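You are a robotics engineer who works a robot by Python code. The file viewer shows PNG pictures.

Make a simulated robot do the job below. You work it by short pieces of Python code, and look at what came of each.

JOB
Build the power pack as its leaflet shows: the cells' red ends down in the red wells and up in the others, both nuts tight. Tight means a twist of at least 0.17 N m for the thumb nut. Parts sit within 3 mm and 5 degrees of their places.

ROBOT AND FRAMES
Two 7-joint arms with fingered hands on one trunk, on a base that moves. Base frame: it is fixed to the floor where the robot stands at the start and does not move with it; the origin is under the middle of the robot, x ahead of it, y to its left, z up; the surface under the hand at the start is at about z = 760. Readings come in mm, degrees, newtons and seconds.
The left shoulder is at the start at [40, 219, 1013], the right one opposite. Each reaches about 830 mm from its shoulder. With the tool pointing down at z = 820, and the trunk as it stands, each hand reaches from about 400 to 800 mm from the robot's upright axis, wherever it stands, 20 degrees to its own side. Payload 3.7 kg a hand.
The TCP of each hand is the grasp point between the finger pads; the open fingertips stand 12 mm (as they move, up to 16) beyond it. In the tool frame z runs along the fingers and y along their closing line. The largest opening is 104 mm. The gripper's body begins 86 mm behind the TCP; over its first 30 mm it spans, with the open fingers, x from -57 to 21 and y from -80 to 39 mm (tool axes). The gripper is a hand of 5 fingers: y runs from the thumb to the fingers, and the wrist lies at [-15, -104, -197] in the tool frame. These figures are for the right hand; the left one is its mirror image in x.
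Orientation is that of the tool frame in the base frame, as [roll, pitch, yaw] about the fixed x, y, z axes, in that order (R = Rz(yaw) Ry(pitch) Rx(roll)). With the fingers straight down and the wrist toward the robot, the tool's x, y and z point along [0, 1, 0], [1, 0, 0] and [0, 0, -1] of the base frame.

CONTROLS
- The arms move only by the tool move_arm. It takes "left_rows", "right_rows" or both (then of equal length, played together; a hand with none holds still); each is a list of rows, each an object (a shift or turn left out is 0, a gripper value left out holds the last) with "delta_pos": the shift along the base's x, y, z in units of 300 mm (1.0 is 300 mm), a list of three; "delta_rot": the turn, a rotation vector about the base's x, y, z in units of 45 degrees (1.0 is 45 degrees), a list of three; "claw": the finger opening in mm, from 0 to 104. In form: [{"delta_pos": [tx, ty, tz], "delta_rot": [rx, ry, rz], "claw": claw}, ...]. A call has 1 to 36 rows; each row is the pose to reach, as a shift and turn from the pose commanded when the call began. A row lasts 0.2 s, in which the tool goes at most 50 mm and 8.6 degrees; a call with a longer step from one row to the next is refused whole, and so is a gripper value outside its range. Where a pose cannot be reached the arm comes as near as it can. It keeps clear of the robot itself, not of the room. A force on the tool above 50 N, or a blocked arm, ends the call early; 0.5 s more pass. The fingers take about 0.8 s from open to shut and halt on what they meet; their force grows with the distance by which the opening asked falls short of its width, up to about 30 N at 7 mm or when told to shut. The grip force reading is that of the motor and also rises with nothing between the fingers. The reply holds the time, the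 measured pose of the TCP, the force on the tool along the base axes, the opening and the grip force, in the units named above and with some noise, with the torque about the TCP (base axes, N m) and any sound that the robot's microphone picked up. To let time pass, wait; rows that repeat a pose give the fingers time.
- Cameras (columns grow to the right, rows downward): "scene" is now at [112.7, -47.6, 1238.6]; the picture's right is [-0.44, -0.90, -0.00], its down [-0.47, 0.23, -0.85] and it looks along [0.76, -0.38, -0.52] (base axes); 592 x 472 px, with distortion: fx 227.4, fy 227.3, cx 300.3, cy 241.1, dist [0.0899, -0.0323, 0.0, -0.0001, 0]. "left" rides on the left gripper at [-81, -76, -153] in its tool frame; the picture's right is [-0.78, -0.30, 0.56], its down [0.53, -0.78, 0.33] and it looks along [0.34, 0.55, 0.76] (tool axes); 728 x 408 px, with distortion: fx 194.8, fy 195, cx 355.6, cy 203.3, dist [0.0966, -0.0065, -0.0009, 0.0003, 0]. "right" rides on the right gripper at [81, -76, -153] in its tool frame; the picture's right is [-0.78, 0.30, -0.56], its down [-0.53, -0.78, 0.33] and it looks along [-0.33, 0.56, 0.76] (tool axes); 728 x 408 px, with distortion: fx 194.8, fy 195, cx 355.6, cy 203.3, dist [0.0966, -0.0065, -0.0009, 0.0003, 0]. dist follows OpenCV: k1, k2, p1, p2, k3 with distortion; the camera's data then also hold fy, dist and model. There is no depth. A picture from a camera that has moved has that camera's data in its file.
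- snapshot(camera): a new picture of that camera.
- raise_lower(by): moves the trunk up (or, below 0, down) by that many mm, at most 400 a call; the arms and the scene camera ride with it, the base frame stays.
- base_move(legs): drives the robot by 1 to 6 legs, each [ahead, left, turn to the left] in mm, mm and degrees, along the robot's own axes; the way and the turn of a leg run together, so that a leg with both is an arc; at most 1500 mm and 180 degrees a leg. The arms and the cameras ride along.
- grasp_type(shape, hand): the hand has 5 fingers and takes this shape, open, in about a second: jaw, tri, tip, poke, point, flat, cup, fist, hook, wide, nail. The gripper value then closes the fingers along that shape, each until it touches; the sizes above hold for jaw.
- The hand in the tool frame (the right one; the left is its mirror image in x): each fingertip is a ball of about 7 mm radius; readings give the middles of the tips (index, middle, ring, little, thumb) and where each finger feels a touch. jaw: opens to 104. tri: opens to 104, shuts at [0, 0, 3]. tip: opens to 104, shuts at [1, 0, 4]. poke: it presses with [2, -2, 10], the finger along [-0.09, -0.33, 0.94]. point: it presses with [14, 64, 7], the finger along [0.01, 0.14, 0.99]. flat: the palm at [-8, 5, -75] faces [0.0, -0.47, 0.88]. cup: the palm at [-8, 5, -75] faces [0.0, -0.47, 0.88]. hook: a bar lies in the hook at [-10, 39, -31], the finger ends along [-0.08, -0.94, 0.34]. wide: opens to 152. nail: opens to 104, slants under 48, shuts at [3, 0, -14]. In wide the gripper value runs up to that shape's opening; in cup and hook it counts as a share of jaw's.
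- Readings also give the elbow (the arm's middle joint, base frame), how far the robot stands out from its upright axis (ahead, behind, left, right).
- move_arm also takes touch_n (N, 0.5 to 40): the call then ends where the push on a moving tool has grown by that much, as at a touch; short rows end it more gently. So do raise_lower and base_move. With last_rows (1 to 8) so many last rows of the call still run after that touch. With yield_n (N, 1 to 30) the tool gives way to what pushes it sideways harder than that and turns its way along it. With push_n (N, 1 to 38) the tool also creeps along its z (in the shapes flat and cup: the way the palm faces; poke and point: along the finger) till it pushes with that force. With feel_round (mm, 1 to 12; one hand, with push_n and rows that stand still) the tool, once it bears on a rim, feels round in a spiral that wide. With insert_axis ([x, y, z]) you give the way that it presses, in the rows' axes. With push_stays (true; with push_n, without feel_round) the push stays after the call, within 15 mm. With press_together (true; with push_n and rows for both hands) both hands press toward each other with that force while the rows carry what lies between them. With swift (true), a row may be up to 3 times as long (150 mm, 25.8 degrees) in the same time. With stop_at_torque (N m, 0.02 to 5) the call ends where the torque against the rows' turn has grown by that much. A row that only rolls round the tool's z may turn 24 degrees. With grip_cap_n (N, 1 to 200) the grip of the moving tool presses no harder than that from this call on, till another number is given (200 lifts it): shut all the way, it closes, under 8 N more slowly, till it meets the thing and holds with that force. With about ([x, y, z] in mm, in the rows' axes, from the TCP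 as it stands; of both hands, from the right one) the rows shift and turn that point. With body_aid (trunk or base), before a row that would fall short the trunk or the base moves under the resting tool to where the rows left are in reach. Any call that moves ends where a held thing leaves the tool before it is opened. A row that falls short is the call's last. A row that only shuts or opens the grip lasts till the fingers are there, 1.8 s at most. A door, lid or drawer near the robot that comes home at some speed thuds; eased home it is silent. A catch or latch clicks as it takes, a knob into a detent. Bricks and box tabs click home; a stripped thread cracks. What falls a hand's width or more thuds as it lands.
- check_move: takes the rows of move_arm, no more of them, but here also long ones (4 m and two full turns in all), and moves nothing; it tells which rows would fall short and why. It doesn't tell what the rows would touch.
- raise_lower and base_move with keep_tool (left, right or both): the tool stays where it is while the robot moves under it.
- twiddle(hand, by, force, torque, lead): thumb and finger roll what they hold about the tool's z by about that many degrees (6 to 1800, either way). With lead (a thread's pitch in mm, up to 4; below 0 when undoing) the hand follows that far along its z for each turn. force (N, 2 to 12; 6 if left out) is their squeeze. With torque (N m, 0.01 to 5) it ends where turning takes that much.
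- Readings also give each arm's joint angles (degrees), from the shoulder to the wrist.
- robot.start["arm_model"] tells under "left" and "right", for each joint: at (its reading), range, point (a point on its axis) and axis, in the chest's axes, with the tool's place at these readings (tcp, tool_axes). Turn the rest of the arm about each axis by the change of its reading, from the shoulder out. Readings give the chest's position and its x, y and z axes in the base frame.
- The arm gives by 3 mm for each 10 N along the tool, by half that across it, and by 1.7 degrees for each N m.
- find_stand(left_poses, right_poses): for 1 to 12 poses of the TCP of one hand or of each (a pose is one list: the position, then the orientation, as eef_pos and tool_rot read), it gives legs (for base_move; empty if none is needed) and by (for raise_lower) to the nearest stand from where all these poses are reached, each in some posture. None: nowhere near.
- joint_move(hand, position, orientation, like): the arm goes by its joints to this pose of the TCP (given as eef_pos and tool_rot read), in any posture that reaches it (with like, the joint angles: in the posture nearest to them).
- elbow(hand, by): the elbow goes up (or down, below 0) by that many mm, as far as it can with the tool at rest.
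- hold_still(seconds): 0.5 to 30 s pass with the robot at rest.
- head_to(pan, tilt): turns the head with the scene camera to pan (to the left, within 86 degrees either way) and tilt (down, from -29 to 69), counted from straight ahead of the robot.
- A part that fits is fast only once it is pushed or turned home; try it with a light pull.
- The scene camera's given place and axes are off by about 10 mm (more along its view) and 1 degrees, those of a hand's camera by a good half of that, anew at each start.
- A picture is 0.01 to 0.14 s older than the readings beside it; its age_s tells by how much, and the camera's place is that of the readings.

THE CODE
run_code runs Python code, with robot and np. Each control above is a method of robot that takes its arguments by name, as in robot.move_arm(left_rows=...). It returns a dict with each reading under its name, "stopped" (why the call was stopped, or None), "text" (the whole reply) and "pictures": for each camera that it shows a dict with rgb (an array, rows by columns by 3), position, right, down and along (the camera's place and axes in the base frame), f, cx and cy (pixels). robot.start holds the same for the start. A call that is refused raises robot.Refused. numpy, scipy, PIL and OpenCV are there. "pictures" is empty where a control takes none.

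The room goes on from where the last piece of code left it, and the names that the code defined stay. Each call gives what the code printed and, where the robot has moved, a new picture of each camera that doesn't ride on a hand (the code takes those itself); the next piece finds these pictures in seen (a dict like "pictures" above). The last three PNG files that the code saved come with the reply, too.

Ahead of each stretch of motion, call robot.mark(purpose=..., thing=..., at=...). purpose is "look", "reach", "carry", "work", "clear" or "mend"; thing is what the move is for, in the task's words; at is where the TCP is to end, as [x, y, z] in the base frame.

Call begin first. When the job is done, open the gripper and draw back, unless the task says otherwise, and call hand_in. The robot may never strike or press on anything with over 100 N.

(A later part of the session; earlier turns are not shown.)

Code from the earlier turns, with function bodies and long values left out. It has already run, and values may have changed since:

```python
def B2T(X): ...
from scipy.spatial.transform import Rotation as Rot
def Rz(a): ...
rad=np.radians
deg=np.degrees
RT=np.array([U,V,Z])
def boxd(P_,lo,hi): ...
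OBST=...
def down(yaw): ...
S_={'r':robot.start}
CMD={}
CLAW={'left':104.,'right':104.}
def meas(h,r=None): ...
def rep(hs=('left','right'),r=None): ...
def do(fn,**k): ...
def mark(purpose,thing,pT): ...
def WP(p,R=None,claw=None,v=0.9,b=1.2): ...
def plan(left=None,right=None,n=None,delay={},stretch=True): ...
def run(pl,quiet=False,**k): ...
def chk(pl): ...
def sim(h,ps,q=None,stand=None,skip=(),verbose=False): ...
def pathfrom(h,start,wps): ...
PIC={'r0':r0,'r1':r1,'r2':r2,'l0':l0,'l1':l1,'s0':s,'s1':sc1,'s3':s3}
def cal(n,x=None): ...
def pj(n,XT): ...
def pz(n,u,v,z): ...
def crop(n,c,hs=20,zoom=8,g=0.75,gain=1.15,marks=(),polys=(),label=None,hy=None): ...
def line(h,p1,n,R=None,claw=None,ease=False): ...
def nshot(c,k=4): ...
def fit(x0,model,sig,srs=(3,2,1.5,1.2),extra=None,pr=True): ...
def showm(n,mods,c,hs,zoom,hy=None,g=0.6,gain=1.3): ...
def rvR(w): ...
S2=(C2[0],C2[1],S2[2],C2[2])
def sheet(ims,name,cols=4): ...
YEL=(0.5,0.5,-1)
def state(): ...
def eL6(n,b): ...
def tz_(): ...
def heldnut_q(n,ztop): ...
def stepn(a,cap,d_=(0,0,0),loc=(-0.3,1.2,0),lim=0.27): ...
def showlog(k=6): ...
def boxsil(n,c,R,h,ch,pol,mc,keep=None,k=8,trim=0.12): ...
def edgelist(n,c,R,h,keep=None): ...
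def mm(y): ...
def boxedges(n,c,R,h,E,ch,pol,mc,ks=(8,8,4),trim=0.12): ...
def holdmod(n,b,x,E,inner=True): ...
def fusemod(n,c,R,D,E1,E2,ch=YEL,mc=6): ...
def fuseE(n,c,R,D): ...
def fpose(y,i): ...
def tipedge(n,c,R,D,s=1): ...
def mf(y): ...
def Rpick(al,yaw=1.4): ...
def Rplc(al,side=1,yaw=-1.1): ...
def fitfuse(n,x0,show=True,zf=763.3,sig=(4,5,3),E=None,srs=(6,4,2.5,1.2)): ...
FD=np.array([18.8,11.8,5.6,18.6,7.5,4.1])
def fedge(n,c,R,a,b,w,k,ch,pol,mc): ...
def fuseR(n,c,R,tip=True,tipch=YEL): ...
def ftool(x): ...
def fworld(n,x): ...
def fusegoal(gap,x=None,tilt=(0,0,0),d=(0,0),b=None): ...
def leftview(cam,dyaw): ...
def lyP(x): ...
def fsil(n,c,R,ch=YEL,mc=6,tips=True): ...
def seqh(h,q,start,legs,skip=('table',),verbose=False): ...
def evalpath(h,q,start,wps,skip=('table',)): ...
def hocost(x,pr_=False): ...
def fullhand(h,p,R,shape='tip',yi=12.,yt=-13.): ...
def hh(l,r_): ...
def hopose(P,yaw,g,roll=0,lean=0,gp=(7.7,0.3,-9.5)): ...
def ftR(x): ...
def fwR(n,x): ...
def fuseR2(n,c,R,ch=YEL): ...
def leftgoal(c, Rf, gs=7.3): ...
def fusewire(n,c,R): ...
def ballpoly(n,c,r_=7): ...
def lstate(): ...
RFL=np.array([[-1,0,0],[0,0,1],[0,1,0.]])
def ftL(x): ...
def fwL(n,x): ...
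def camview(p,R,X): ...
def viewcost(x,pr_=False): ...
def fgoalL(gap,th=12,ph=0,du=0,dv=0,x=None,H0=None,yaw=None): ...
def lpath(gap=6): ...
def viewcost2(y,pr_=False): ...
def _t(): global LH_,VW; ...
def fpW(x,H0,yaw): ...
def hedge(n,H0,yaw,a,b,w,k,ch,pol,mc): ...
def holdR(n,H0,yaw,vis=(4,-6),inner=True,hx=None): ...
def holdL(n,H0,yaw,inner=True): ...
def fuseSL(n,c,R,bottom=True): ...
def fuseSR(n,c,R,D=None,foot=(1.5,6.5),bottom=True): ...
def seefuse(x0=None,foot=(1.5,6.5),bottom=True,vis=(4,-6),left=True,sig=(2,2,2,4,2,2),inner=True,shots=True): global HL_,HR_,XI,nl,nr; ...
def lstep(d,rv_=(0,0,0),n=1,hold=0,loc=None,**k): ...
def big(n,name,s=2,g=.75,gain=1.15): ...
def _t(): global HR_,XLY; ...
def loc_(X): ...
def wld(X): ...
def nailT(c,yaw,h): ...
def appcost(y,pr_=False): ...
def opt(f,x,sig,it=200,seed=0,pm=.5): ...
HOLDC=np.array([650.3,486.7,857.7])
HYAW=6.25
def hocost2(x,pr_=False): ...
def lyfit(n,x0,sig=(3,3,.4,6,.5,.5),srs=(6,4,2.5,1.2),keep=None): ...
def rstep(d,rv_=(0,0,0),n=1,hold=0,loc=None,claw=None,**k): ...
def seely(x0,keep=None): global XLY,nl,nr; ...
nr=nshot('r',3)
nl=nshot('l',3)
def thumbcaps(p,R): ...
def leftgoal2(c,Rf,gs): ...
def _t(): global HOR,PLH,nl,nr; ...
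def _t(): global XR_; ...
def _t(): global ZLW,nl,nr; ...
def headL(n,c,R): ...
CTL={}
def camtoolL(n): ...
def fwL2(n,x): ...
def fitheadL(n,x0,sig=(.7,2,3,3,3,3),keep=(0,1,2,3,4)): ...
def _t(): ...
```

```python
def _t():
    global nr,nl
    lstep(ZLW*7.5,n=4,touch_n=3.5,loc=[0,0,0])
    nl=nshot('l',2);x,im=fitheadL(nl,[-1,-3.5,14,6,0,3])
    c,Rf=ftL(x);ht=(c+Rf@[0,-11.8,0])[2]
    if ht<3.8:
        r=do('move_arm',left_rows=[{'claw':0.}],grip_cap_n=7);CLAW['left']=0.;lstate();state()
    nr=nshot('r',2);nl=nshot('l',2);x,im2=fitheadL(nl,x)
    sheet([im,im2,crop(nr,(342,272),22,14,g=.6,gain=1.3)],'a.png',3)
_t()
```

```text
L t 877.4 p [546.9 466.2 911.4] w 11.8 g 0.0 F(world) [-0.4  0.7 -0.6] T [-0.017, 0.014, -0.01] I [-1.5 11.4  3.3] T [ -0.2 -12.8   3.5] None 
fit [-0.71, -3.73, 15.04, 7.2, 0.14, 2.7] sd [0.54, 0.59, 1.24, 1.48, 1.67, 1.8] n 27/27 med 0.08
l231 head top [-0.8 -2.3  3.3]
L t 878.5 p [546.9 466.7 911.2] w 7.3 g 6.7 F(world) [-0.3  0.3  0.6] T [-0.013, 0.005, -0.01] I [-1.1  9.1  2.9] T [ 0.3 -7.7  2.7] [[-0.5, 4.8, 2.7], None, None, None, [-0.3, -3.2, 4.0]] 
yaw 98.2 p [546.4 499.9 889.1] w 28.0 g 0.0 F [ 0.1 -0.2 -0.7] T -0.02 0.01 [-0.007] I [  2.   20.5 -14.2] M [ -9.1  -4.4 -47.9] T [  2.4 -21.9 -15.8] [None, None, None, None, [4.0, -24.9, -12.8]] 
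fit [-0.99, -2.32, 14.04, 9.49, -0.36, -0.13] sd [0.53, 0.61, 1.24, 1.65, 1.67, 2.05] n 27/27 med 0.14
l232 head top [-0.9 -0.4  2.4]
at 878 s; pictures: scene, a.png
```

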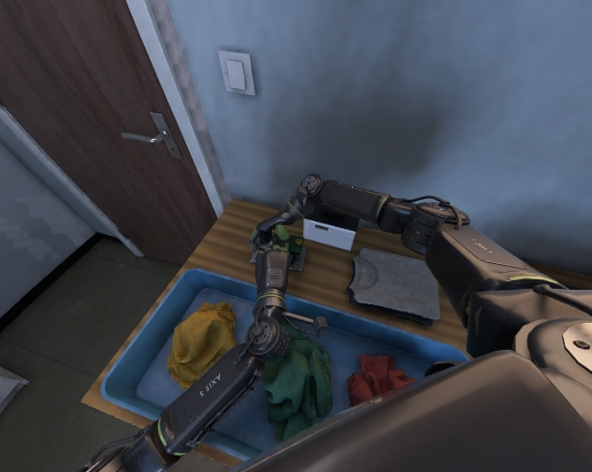

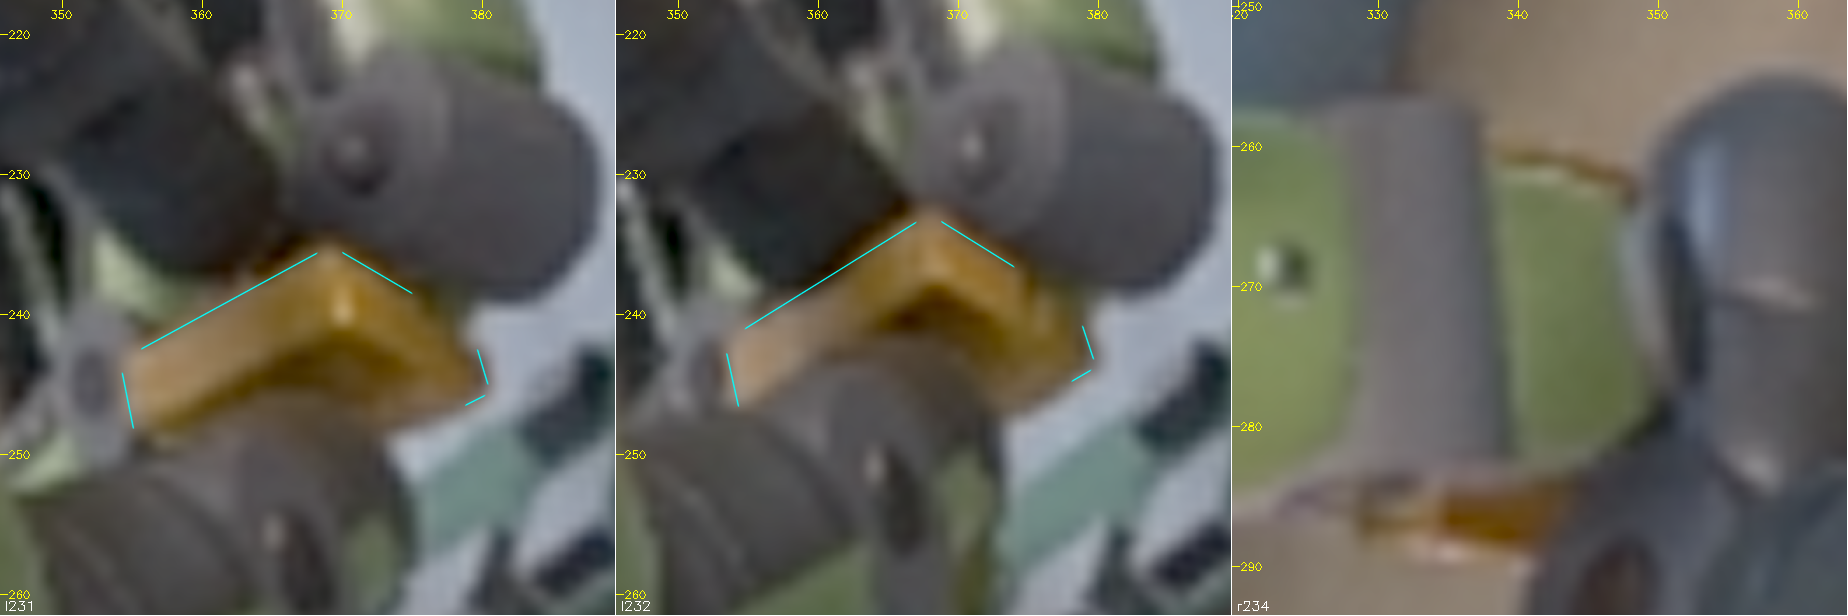

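```python
def _t():
    global nr,nl
    r=do('move_arm',left_rows=[{'claw':11.}]);CLAW['left']=11.
    p,R=CMD['left']
    lstep(ZLW*3.2+R[:,1]*0.8,R[:,0]*4,n=3,touch_n=3,loc=[0,0,3])
    nl=nshot('l',2);x,im=fitheadL(nl,[-1,-3,12.5,5,0,1]);state()
    r=do('move_arm',left_rows=[{'claw':0.}],grip_cap_n=7);CLAW['left']=0.;lstate();state()
    nr=nshot('r',2);nl=nshot('l',2);x,im2=fitheadL(nl,x)
    sheet([im,im2,crop(nr,(342,272),22,14,g=.6,gain=1.3)],'a.png',3)
_t()
```

```text
L t 880.1 p [549.2 467.5 910.4] w 10.1 g 0.0 F(world) [-1.2 -1.   1.6] T [0.001, 0.022, 0.0] I [-1.5 11.   3.3] T [ -0.4 -10.7   2.7] [[-4.0, 10.3, 9.5], None, None, None, None] 
fit [-1.0, -2.43, 11.8, 9.58, -1.71, 2.19] sd [0.53, 0.59, 1.18, 1.67, 1.71, 1.87] n 27/27 med 0.18
l233 head top [-0.7 -0.5  0.2]
yaw 98.2 p [546.5 499.8 888.7] w 29.3 g 0.0 F [-0.   0.8  0.3] T 0.01 0.05 [-0.085] I [  2.   20.5 -14.2] M [ -9.1  -4.4 -47.9] T [  2.2 -22.1 -15.6] [None, None, None, None, [5.5, -31.6, -17.7]] 
L t 881.8 p [549.2 467.5 910.2] w 12.0 g 2.8 F(world) [-2.6 -0.2  1.6] T [0.012, -0.05, 0.02] I [-1.5 11.   3.3] T [-0.5 -9.1  2. ] [[-2.6, 10.5, 7.9], None, None, None, [-0.2, -2.0, 3.0]] 
yaw 98.2 p [546.4 499.9 888.7] w 29.1 g 0.1 F [-1.7 -0.1  1. ] T -0.04 0.02 [-0.013] I [  2.   20.5 -14.2] M [ -9.1  -4.4 -47.9] T [  2.2 -22.1 -15.6] [None, None, None, None, [5.7, -27.7, -15.1]] 
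fit [-0.69, -1.29, 10.85, 13.08, -2.63, 0.43] sd [0.54, 0.64, 1.22, 1.87, 1.72, 2.07] n 27/27 med 0.17
l234 head top [-0.2  1.4 -0.6]
at 882 s; pictures: scene, a.png
```

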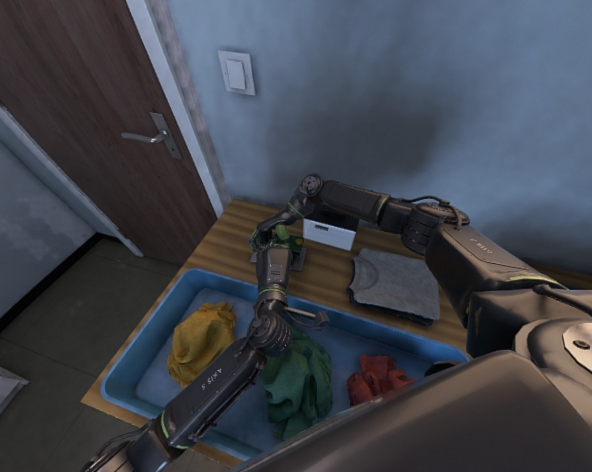

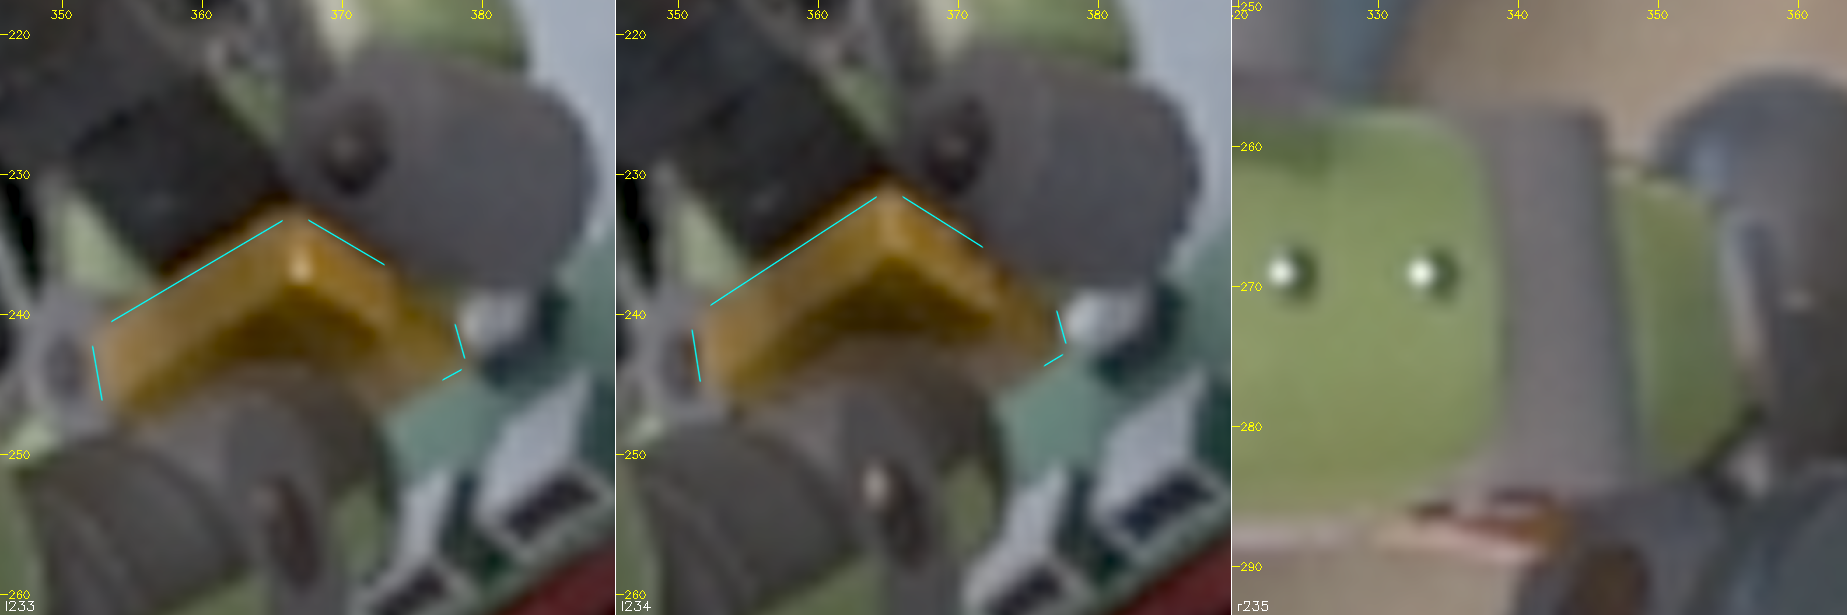

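```python
def _t():
    global nr,nl
    p,R=CMD['left'];g=p-ZLW*1.2
    r=run({'left':[(g,R,0.)]*3},quiet=True,grip_cap_n=9);lstate();state()
    nr=nshot('r',2);nl=nshot('l',2);x,im2=fitheadL(nl,[-0.7,-1.5,11.5,12,-2,0.5])
    sheet([im2,crop(nr,(342,272),22,14,g=.6,gain=1.3)],'a.png',3)
_t()
```

```text
L t 882.9 p [547.4 467.  910.2] w 9.2 g 4.1 F(world) [-0.5 -0.   0.6] T [-0.01, -0.027, -0.01] I [-1.5 11.   3.3] T [-1.1 -8.1  1.7] [[-2.6, 8.1, 5.9], None, None, None, [-1.9, -2.3, 4.1]] 
yaw 98.2 p [546.4 499.8 888.8] w 28.3 g 0.0 F [-0.7 -0.2  0.9] T -0.05 0.02 [-0.043] I [  2.   20.5 -14.2] M [ -9.1  -4.4 -47.9] T [  1.7 -21.8 -15. ] [None, None, None, None, [5.1, -27.7, -14.4]] 
fit [-0.84, -0.8, 12.48, 14.48, -5.63, -1.23] sd [0.53, 0.6, 1.16, 1.84, 1.8, 1.99] n 27/27 med 0.16
l235 head top [0.3 2.1 1.1]
at 883 s; pictures: scene, a.png
```

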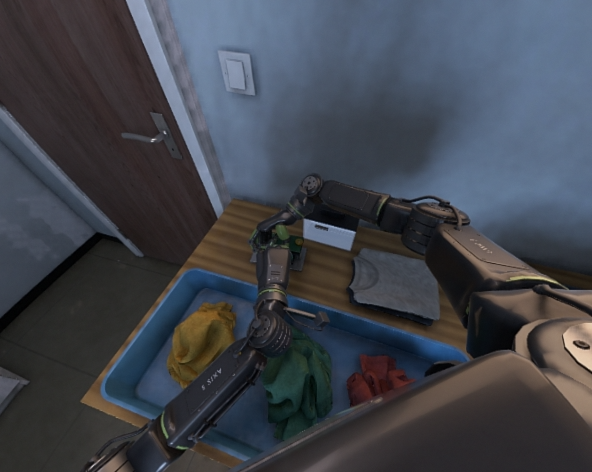

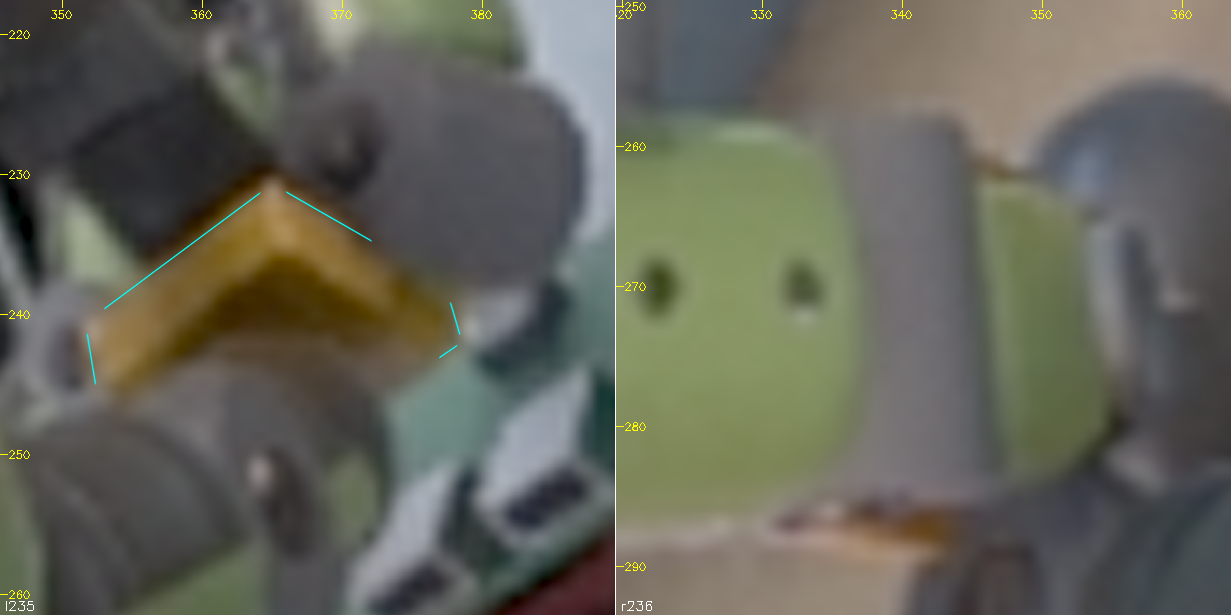

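```python
def _t():
    global nr,nl
    p,R=CMD['left'];g=p-R[:,1]*2.8
    r=run({'left':[(p-R[:,1]*1.5,R,0.)]+[(g,R,0.)]*3},quiet=True,grip_cap_n=9);lstate();state()
    nr=nshot('r',2);nl=nshot('l',2);x,im2=fitheadL(nl,[-0.7,-1.0,12,9,-4,0.])
    sheet([im2,crop(nr,(342,272),22,14,g=.6,gain=1.3)],'a.png',3)
_t()
```

```text
L t 884.2 p [546.2 466.4 907.9] w 8.4 g 8.5 F(world) [0.6 0.2 2.1] T [-0.018, -0.008, 0.03] I [-1.5 11.   3.3] T [-1.1 -6.   1.8] [[-2.2, 7.2, 5.7], None, None, None, [-1.5, -0.1, 3.4]] 
yaw 98.2 p [545.8 499.7 888.4] w 28.4 g 0.0 F [-1.5 -0.1  2.3] T -0.10 0.01 [-0.055] I [  2.   20.5 -14.2] M [ -9.1  -4.4 -47.9] T [  1.7 -21.8 -15. ] [None, None, None, None, [5.0, -30.2, -16.8]] 
fit [-0.4, -0.2, 12.37, 11.42, -3.77, -1.25] sd [0.54, 0.63, 1.25, 1.7, 1.73, 1.89] n 27/27 med 0.15
l236 head top [0.4 2.1 0.8]
at 884 s; pictures: scene, a.png
```

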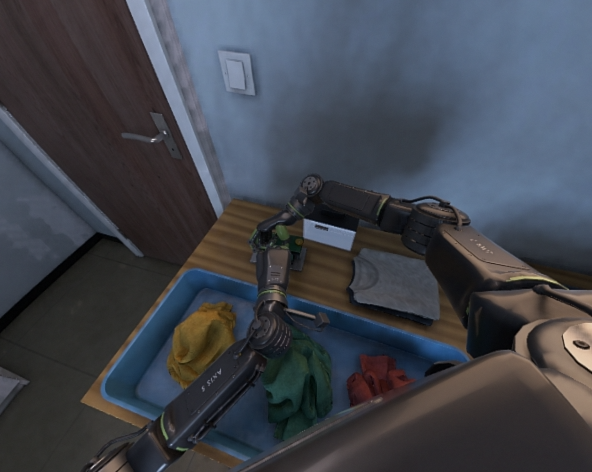

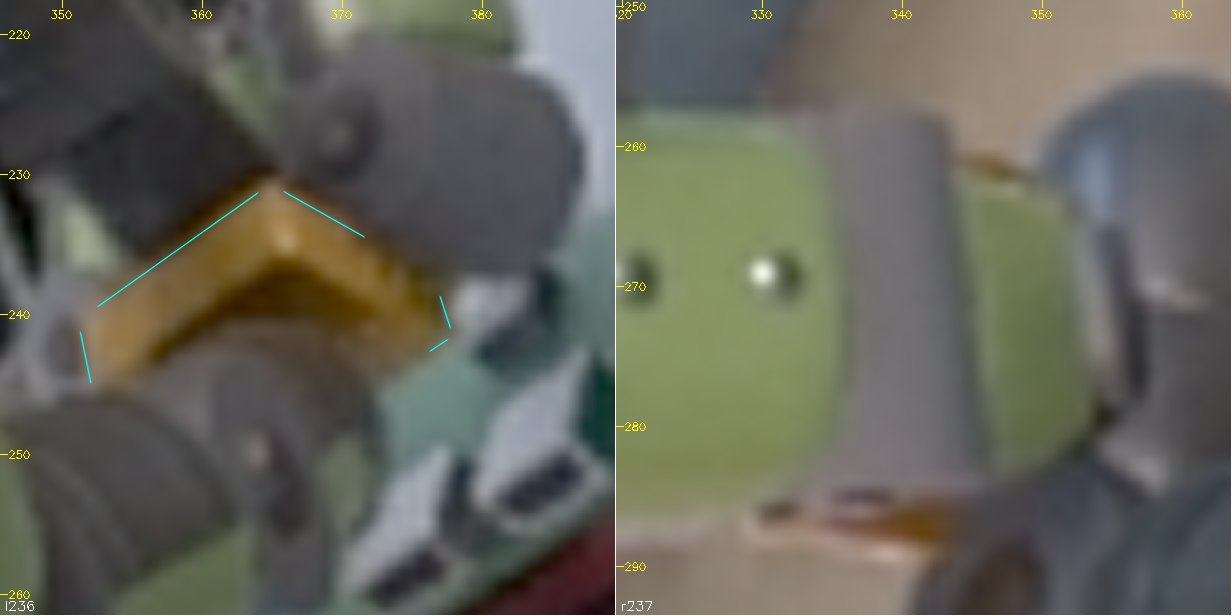

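```python
def _t():
    global nr,nl,XH
    p,R=CMD['left'];ax=R@(rvR([10,-3,0])@RFL)[:,1]
    r=run({'left':[(p-ax*d,R,0.) for d in (2,5,9,14)]},quiet=True,grip_cap_n=9);lstate();state()
    nr=nshot('r',2);nl=nshot('l',2)
    try: XH,im2=fitheadL(nl,[-0.5,-1.0,12.5,8,-3,0.])
    except Exception as e: print(e);im2=crop(nl,(368,240),22,14)
    sheet([im2,crop(nl,(368,240),44,7,g=.6,gain=1.3),crop(nr,(332,272),44,7,g=.6,gain=1.3)],'a.png',3)
_t()
```

```text
L t 885.5 p [538.9 463.8 919. ] w 7.0 g 8.6 F(world) [0.1 0.4 0.3] T [0.041, 0.008, 0.05] I [-1.6  8.7  2.9] T [-1.3 -8.3  2.5] [[-2.1, 3.9, 3.2], None, None, None, [-1.2, -2.1, 2.2]] 
yaw 98.2 p [546.3 499.9 889.1] w 28.1 g 0.0 F [-0.9 -0.7 -0. ] T -0.00 -0.01 [-0.031] I [  2.   20.5 -14.2] M [ -9.1  -4.4 -47.9] T [  1.7 -21.8 -15. ] None 
fit [-0.6, 0.01, 13.53, 5.83, -5.73, 4.21] sd [0.55, 0.63, 1.2, 1.79, 2.06, 1.8] n 27/27 med 0.23
l237 head top [0.5 1.3 1.8]
at 886 s; pictures: scene, a.png
```

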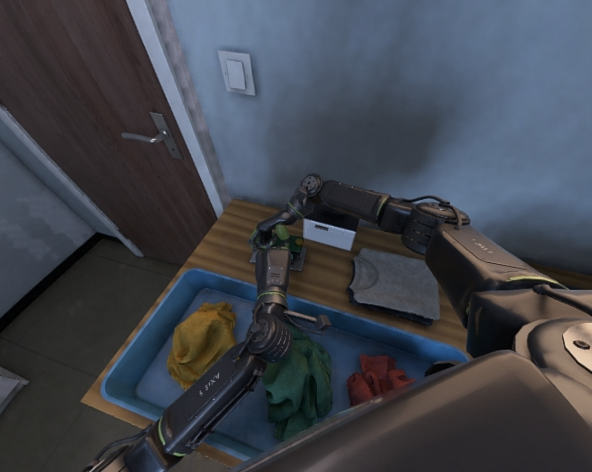

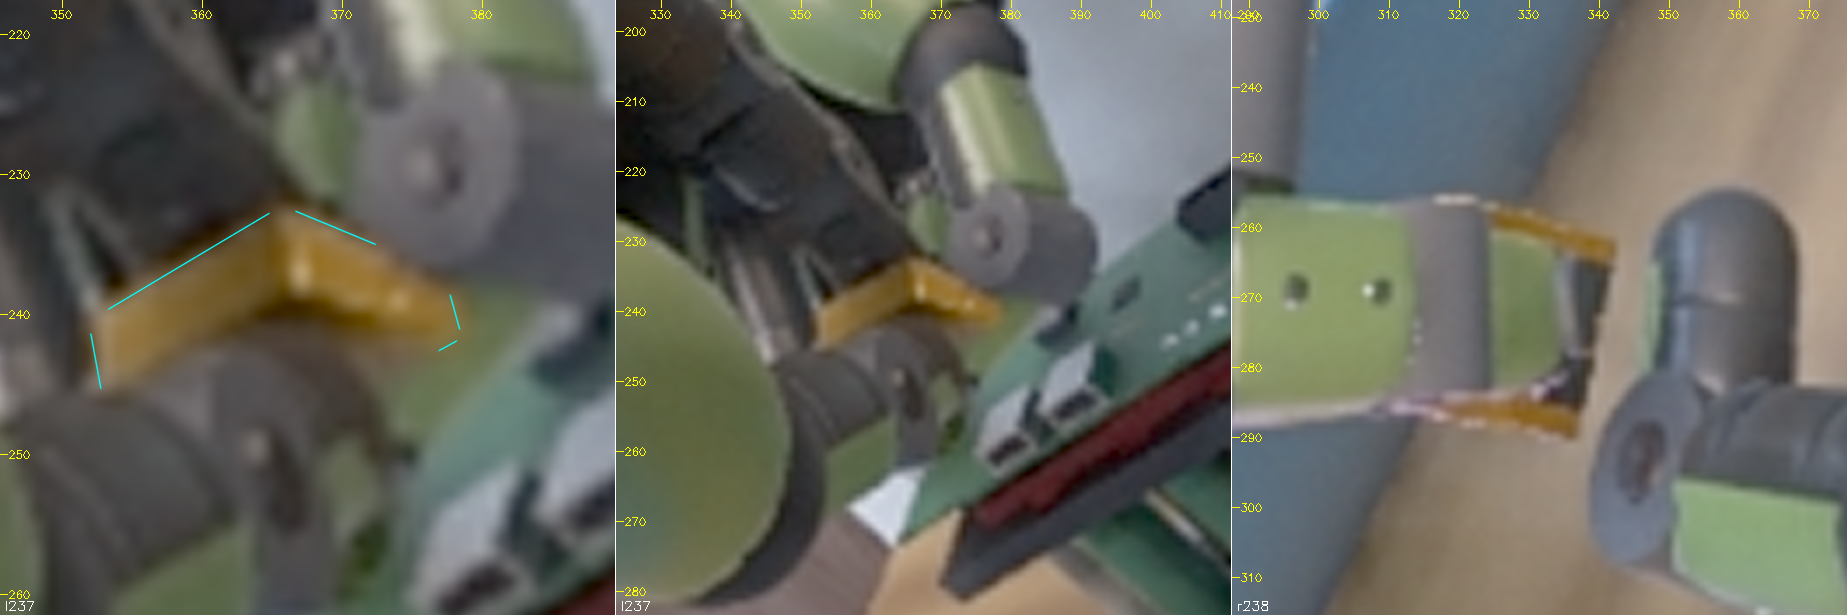

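```python
XL_=np.array([-0.6,0.3,11.8,3.5,-5,3.])
def lpath2(gap=5):
    p,R=CMD['left'];g,Rg__=fgoalL(gap,th=10,du=-0.8)
    return [WP(g+[-14,-2,20],Rg__,b=.5),WP(g,Rg__,v=.4)]
def viewcost3(y,pr_=False):
    x=y[:6];p=x[:3];R=rvR([x[4],x[5],0])@down(x[3]);pc,d=camview(p,R,HOLDC)
    if d[2]<40: return 1e3
    uv=np.array([355.6,203.3])+194.8*d[:2]/d[2]*(1+0.0966*(d[0]**2+d[1]**2)/d[2]**2)
    e=Rz(rad(-HYAW))@(pc-HOLDC);az=deg(np.arctan2(e[0],-e[1]));el=deg(np.arctan2(e[2],np.hypot(e[0],e[1])))
    wps=[WP(y[6:9],rvR([y[10],y[11],0])@down(y[9])),WP(p,R)];ps=pathfrom('right',CMD['right'],wps)
    ob=1e9;dl=1e9
    for i,(pp_,RR_,_) in enumerate(ps):
        if i%2 and i<len(ps)-1: continue
        Hh=fullhand('right',pp_,RR_,'nail',21,-22);ob=min(ob,min((boxd(Hh[1],*OBST[k])-Hh[2]).min()+(6 if k=='pack' else 0) for k in('cover','handle','pack','shirt','bin','wall')))
        if i>=2: dl=min(dl,hh(LH_[min(max(0,i-5),len(LH_)-1) if i<len(ps)-1 else -1],Hh)[0])
    a=evalpath('right',S_['r']['right_joint angles'],CMD['right'],wps,('table','pack'))
    cost=0.08*np.linalg.norm(e)+0.6*max(0,abs(az+3)-2)+0.2*max(0,el-30)+0.2*(max(0,uv[0]-300)+max(0,130-uv[0])+max(0,70-uv[1])+max(0,uv[1]-330))+0.5*max(0,26-ob)+0.5*max(0,35-dl)
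    cost+=0.5*a['n']+0.4*max(0,32-a['clr'])+0.5*max(0,10-a['m'])+a['er']+0.2*np.maximum(0,a['dq']-16).sum()
    if pr_: print('  cam',pc,'uv',uv.round(),'d %.0f az %.0f el %.0f ob %.0f dl %.0f'%(np.linalg.norm(e),az,el,ob,dl),'n',a['n'],'clr %.0f'%a['clr'],'m %.0f'%a['m'],np.round(a['q']).astype(int).tolist(),'dq %.0f'%a['dq'].max());return wps
    return cost
def _t():
    global LH_,VW
    ps=pathfrom('left',CMD['left'],lpath2());sim('left',ps,None,S2,('table','pack'),verbose=2);LH_=[fullhand('left',a[0],a[1],yi=8,yt=-8) for a in ps]
    o=[opt(viewcost3,x,[12,12,12,7,7,7]*2,260,pm=.35) for x in ([743,515,925,85,55,0,660,500,915,92,25,25],[743,490,925,78,50,0,680,490,915,88,35,15])];VW=min(o,key=lambda a:a[1])[0]
_t()
```

```text
0 [544.8 463.9 919.8] [ 16   6 -65 108 -47 -58  49] phi 21 19 bin7 err 0.0
    2 [580.  471.9 912.6] [ 24   2 -61 102 -26 -63  39] phi 25 2 bin5 err 0.0
    4 [622.  481.4 904.2] [ 35  -5 -55  89  -5 -67  31] phi 27 27 bin5 err 0.0
    6 [647.3 486.  881.9] [ 38  -8 -54  78   0 -63  29] phi 28 41 bin5 err 0.0
 sim left 7 rows: clr 2 bin5 @2 lim 15@6 err 0.1 dq 12 end [38, -8, -54, 78, 0, -63, 29] phi 28
19.4 [728.0, 515.0, 936.0, 99.0, 57.0, -5.0, 688.0, 475.0, 879.0, 92.0, 7.0, 25.0]
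  cam [654.9 355.2 940.8] uv [181. 278.] d 156 az -4 el 32 ob 27 dl 35 n 13 clr 33 m 25 [31, 33, -27, 65, 139, -48, -111] dq 10
19.7 [727.0, 519.0, 931.0, 100.0, 54.0, -3.0, 725.0, 507.0, 922.0, 92.0, 22.0, 21.0]
  cam [657.2 358.2 943.7] uv [189. 274.] d 155 az -3 el 34 ob 30 dl 35 n 13 clr 33 m 26 [33, 33, -29, 64, 138, -48, -108] dq 10
at 886 s; pictures: none, as the robot has not moved
```

```python
def _t():
    global PLH
    r=do('elbow',hand='left',by=110);rep(('left',));lstate()
    PLH=plan(left=lpath2(),right=viewcost3(VW,True),delay={'left':7},stretch=False)
    o=[]
    for a,b in zip(PLH['left'],PLH['right']):
        L_h=fullhand('left',a[0],a[1],yi=8,yt=-8);fz=a[0]+np.array([[x,0,z] for x in(-7,0,6) for z in(2,9,16)])@a[1].T
        L_h=(L_h[0]+['fuse']*9,np.r_[L_h[1],fz],np.r_[L_h[2],[3.5]*9]);o.append(hh(L_h,thumbcaps(b[0],b[1])))
        print(a[0],'fuse low %.1f'%(fz[:,2].min()-3),b[0],o[-1])
    sim('left',PLH['left'],None,S2,('table','pack'));sim('right',PLH['right'],None,S2,('table','pack'));chk(PLH)
_t()
```

```text
t 887.1 chest [ 146.1  263.9 1220.5] hd 39.9 ['left_touch: [[-1.4, 4.5, 2.6], -, -, -, [-1.4, -2.9, 3.5]]']
  left [540.2 463.3 919. ] err [ 1.   0.7 -1.9] [-0.1 -0.  -0.1] F [ 0.5 -0.8  1.2] w 5.2 g 8.7 | q [54, 10, -104, 108, -33, -86, 84] phi 71 clr 49 bin16
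L t 887.1 p [540.2 463.3 919. ] w 5.2 g 8.7 F(world) [ 0.5 -0.8  1.2] T [0.009, 0.004, 0.01] I [-1.6  8.7  2.9] T [-1.3 -8.3  2.5] [[-1.4, 4.5, 2.6], None, None, None, [-1.4, -2.9, 3.5]] 
  cam [654.9 355.2 940.8] uv [181. 278.] d 156 az -4 el 32 ob 27 dl 35 n 13 clr 33 m 25 [31, 33, -27, 65, 139, -48, -111] dq 10
[539.2 462.7 920.9] fuse low 905.4 [558.2 497.5 888.4] (10.0, 'fuse', 'thub')
[539.2 462.7 920.9] fuse low 905.4 [588.6 492.2 886.1] (37.8, 'fuse', 'ttip')
[539.2 462.7 920.9] fuse low 905.4 [630.6 484.8 883. ] (76.7, 'fuse', 'ttip')
[539.2 462.7 920.9] fuse low 905.4 [666.8 479.6 881.7] (110.9, 'fuse', 'ttip')
[539.2 462.7 920.9] fuse low 905.4 [688.9 479.3 884.7] (131.0, 'fuse', 'ttip')
[539.2 462.7 920.9] fuse low 905.4 [697.  483.6 891.4] (130.4, 'ipro', 'cam')
[539.2 462.7 920.9] fuse low 905.4 [702.2 488.9 898.9] (127.4, 'ipro', 'cam')
[544.8 463.9 919.8] fuse low 903.9 [707.4 494.2 906.3] (120.6, 'ipro', 'cam')
[559.2 467.2 916.8] fuse low 900.2 [712.5 499.5 913.8] (109.1, 'ipro', 'cam')
[580.  471.9 912.6] fuse low 895.0 [717.7 504.8 921.3] (98.1, 'ipro', 'cam')
[601.1 476.7 908.4] fuse low 890.0 [722.8 510.1 928.8] (83.8, 'ipro', 'ipro')
[622.  481.4 904.2] fuse low 885.3 [726.6 513.9 934.2] (55.2, 'ipro', 'ipro')
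[640.8 485.  890.8] fuse low 871.8 [728.  515.4 936.2] (36.8, 'ipro', 'ipro')
[647.3 486.  881.9] fuse low 862.8 [728.  515.4 936.2] (34.9, 'ipro', 'ipro')
 sim left 14 rows: clr 52 bin16 @0 lim 24@13 err 0.1 dq 12 end [65, 1, -91, 78, 19, -58, 63] phi 75
 sim right 14 rows: clr 33 handle12 @12 lim 25@12 err 0.0 dq 10 end [31, 33, -27, 65, 139, -48, -111] phi 48
14 rows; every row is in reach
at 887 s; pictures: scene
```

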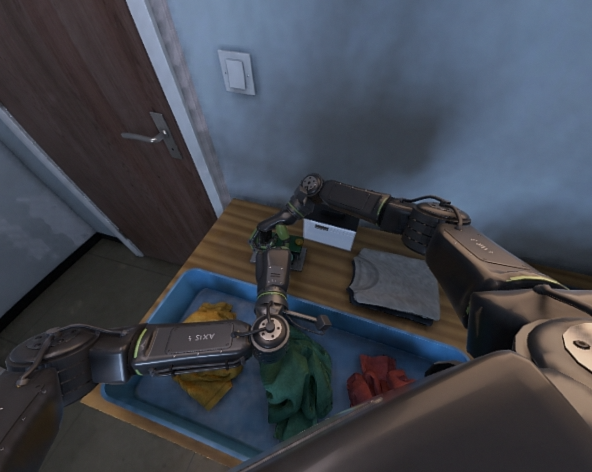

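```python
def _t():
    global nr,nl
    mark('carry','fuse',PLH['left'][-1][0])
    run(PLH,grip_cap_n=8.5);lstate()
    nr=nshot('r',4);nl=nshot('l',4)
    sheet([crop(nr,pj(nr,HOLDC+[0,0,8])[0],45,10,g=.6,gain=1.3),crop(nl,pj(nl,HOLDC+[0,0,8])[0],30,15,g=.6,gain=1.3)],'a.png',2)
_t()
```

```text
t 890.3 chest [ 144.2  263.  1222.7] hd 39.9 ['left_touch: [[-0.6, 5.2, 3.2], -, -, -, [-0.5, -1.8, 3.0]]', "left joints allow a turn about the tool's z of: [40.0, -60.0]", "right joints allow a turn about the tool's z of: [80.0, -110.0]"]
  left [646.6 486.  880.5] err [-0.7  0.  -1.4] [-0.   0.3 -0.2] F [-0.3  1.1  0.1] w 6.0 g 8.8 | q [65, 1, -91, 79, 19, -58, 63] phi 75 clr 65 pack15
  right [729.4 513.4 936.8] err [ 1.4 -2.   0.6] [-0.4  0.2 -0.2] F [0.1 0.  0.2] w 28.1 g 0.0 | q [30, 33, -26, 66, 138, -47, -109] phi 47 clr 36 handle13
L t 890.3 p [646.6 486.  880.5] w 6.0 g 8.8 F(world) [-0.3  1.1  0.1] T [0.054, 0.025, 0.0] I [-0.6  9.   3.5] T [-1.7 -8.1  2.6] [[-0.6, 5.2, 3.2], None, None, None, [-0.5, -1.8, 3.0]]
at 890 s; pictures: scene, a.png
```

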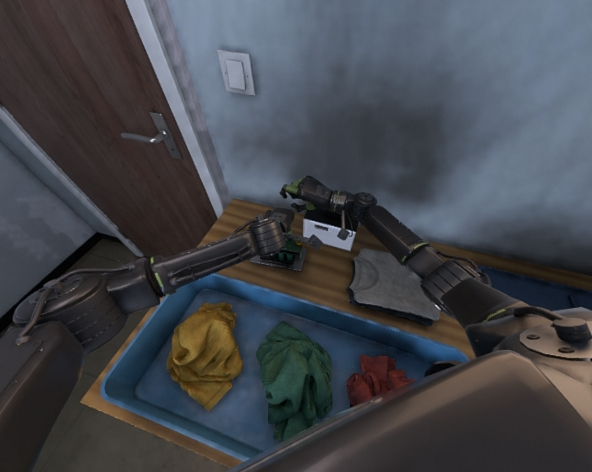

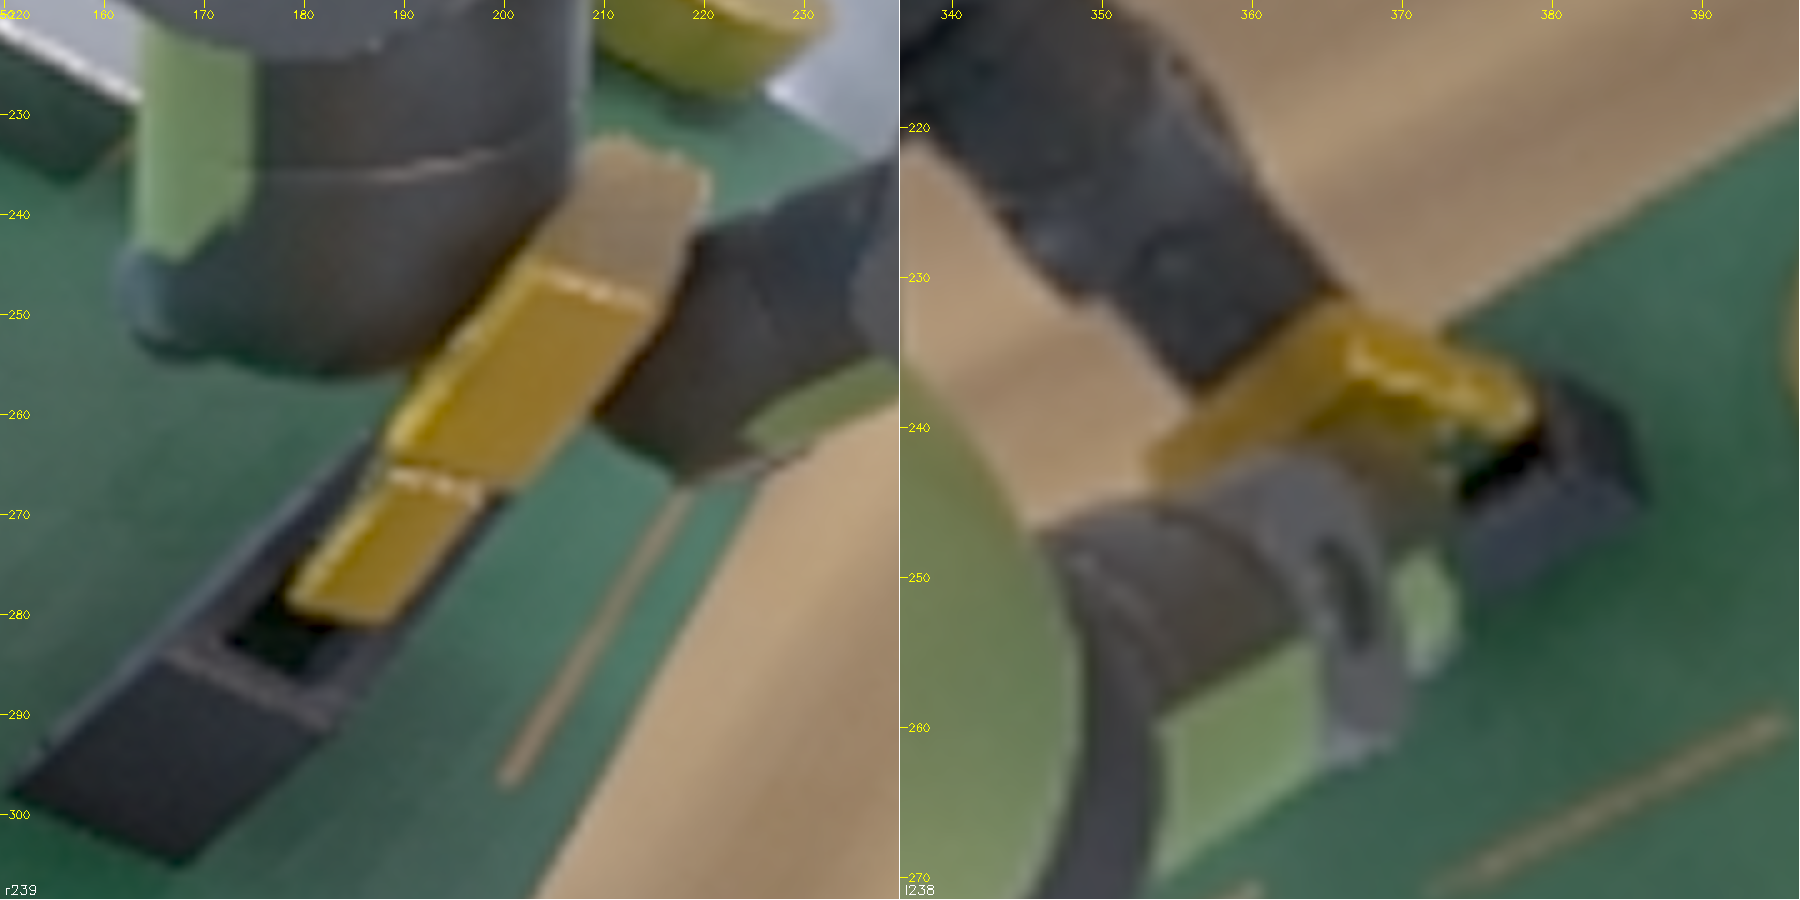

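```python
def seefuse(x0=None,foot=(1.5,6.5),bottom=True,vis=(4,-6),left=True,sig=(2,2,2,4,2,2),inner=True,shots=True,hs=(4,2,1.5)):
    global nr,nl,XI,HR_,HL_
    if shots: nr=nshot('r',3);nl=nshot('l',3)
    h=fit(HR_,lambda x:holdR(nr,x[:3],x[3],vis,inner),[1.5,.9,.7,.5],srs=hs);HR_=h
    l=fit(HL_,lambda x:holdL(nl,x[:3],h[3],False),[1.5,1.5,.5],srs=(4,2,1.2));HL_=l
    m_=lambda x:fuseSR(nr,*fpW(x,h[:3],h[3]),foot=foot,bottom=bottom)+(fuseSL(nl,*fpW(x,l,h[3]),bottom=bottom)[1:] if left else [])
    x=fit(XI if x0 is None else x0,m_,sig,srs=(6,3,2,1.3));XI=x
    c=pj(nr,h[:3]+[0,0,5])[0]
    sheet([crop(nr,c,44,10,g=.6,gain=1.3),showm(nr,m_(x)+holdR(nr,h[:3],h[3],vis,inner),c,44,10),crop(nl,(372,242),22,20,g=.6,gain=1.3),showm(nl,m_(x)+holdL(nl,l,h[3],False),(372,242),22,20)],'a.png',2)
    return x
def _t():
    global HR_,HL_
    HR_=np.r_[pz(nr,174.3,287.7,857.8)+Rz(rad(6.25))@[0,11.79,0],6.25];HL_=HOLDC.copy();print(HR_)
    seefuse([-1,0,3.5,10,0,0],vis=(-4,-8),sig=(3,3,3,6,4,4),shots=False)
_t()
```

```text
[651.3 487.5 857.8   6.2]
fit [651.08, 486.86, 858.04, 6.39] sd [0.1, 0.63, 0.44, 0.47] n 63/64 med 0.17
fit [650.94, 486.46, 857.73] sd [0.44, 0.52, 0.48] n 16/19 med 0.05
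fit [-2.82, -1.94, 4.42, 10.55, -1.47, 4.87] sd [0.15, 0.27, 0.19, 0.51, 0.61, 0.59] n 74/78 med 0.24
at 890 s; pictures: a.png
```

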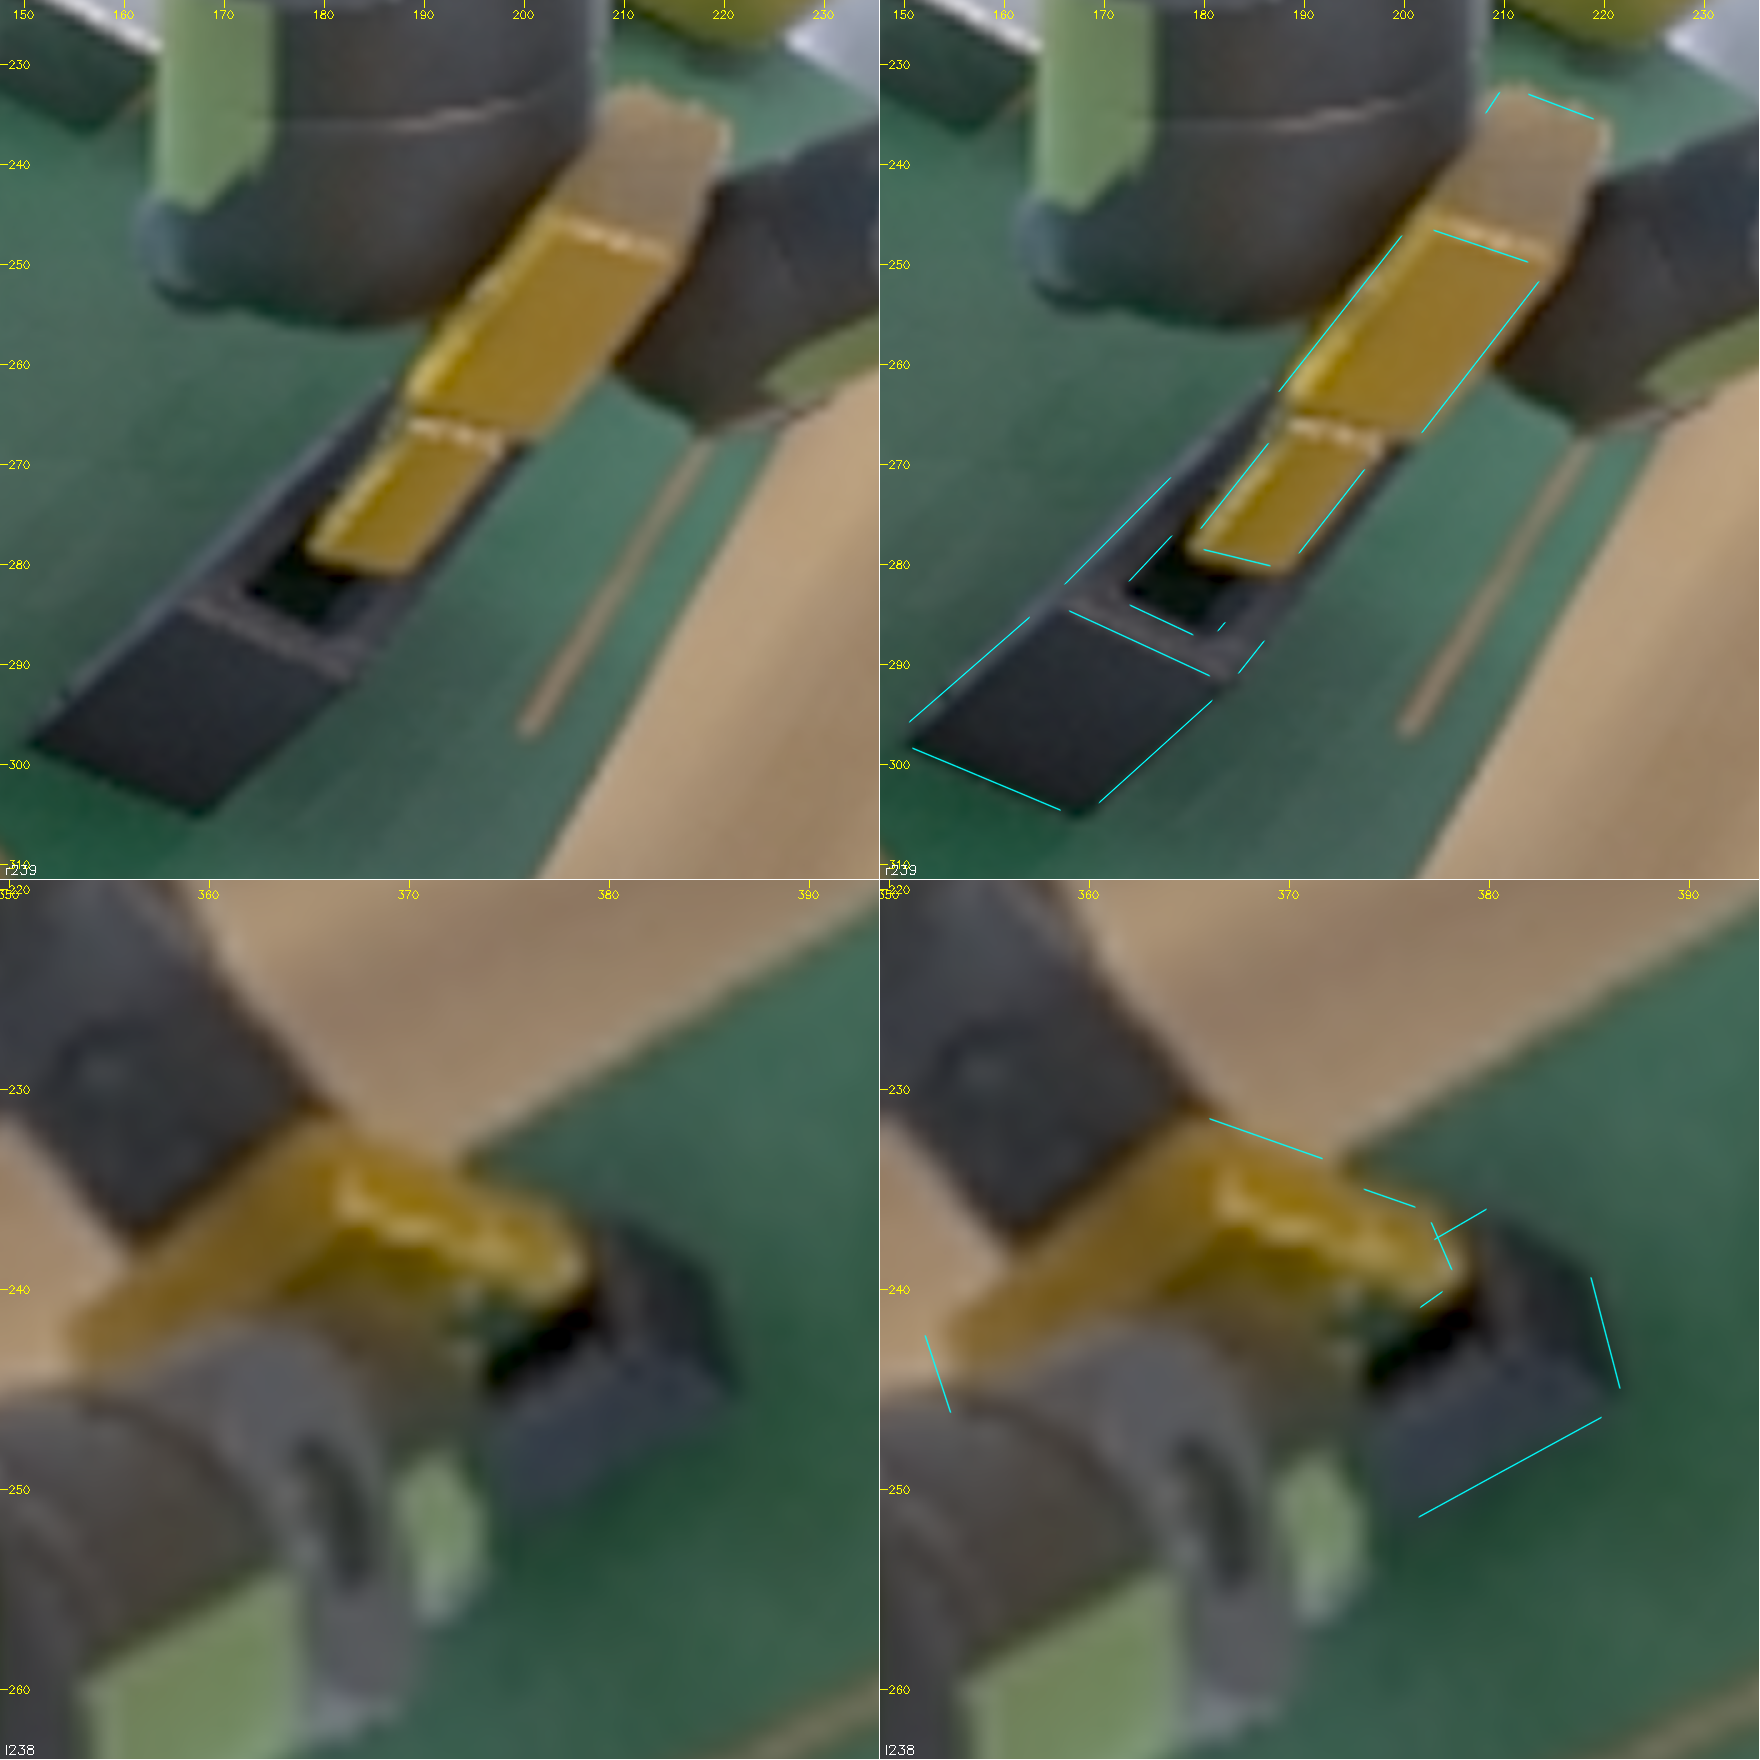

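```python
RHW=Rz(rad(6.35));TIPL=np.array([-1.3,-2.0,19.2])
def _t():
    lstep(RHW@[1.1,2.4,-2.6],RHW@[1.2,1.3,-4.3],2,touch_n=2)
    seefuse(XI+[1.1,2.4,-2.6,-1.3,1.2,-4.3],vis=(-5,-8.5))
_t()
```

```text
L t 891.1 p [648.  488.8 876.5] w 6.0 g 8.5 F(world) [-0.  -0.2  0.3] T [-0.018, -0.008, 0.0] I [-0.6  9.   3.5] T [-1.7 -8.1  2.6] [[-0.6, 5.4, 3.1], None, None, None, [-0.9, -2.1, 1.8]] 
fit [651.12, 486.39, 858.38, 6.47] sd [0.11, 0.64, 0.45, 0.48] n 59/64 med 0.2
fit [651.59, 486.31, 857.76] sd [0.46, 0.56, 0.48] n 17/19 med 0.04
fit [-1.83, 0.24, 1.37, 8.76, -0.61, 1.47] sd [0.15, 0.25, 0.2, 0.49, 0.64, 0.55] n 74/78 med 0.2
at 891 s; pictures: scene, a.png
```

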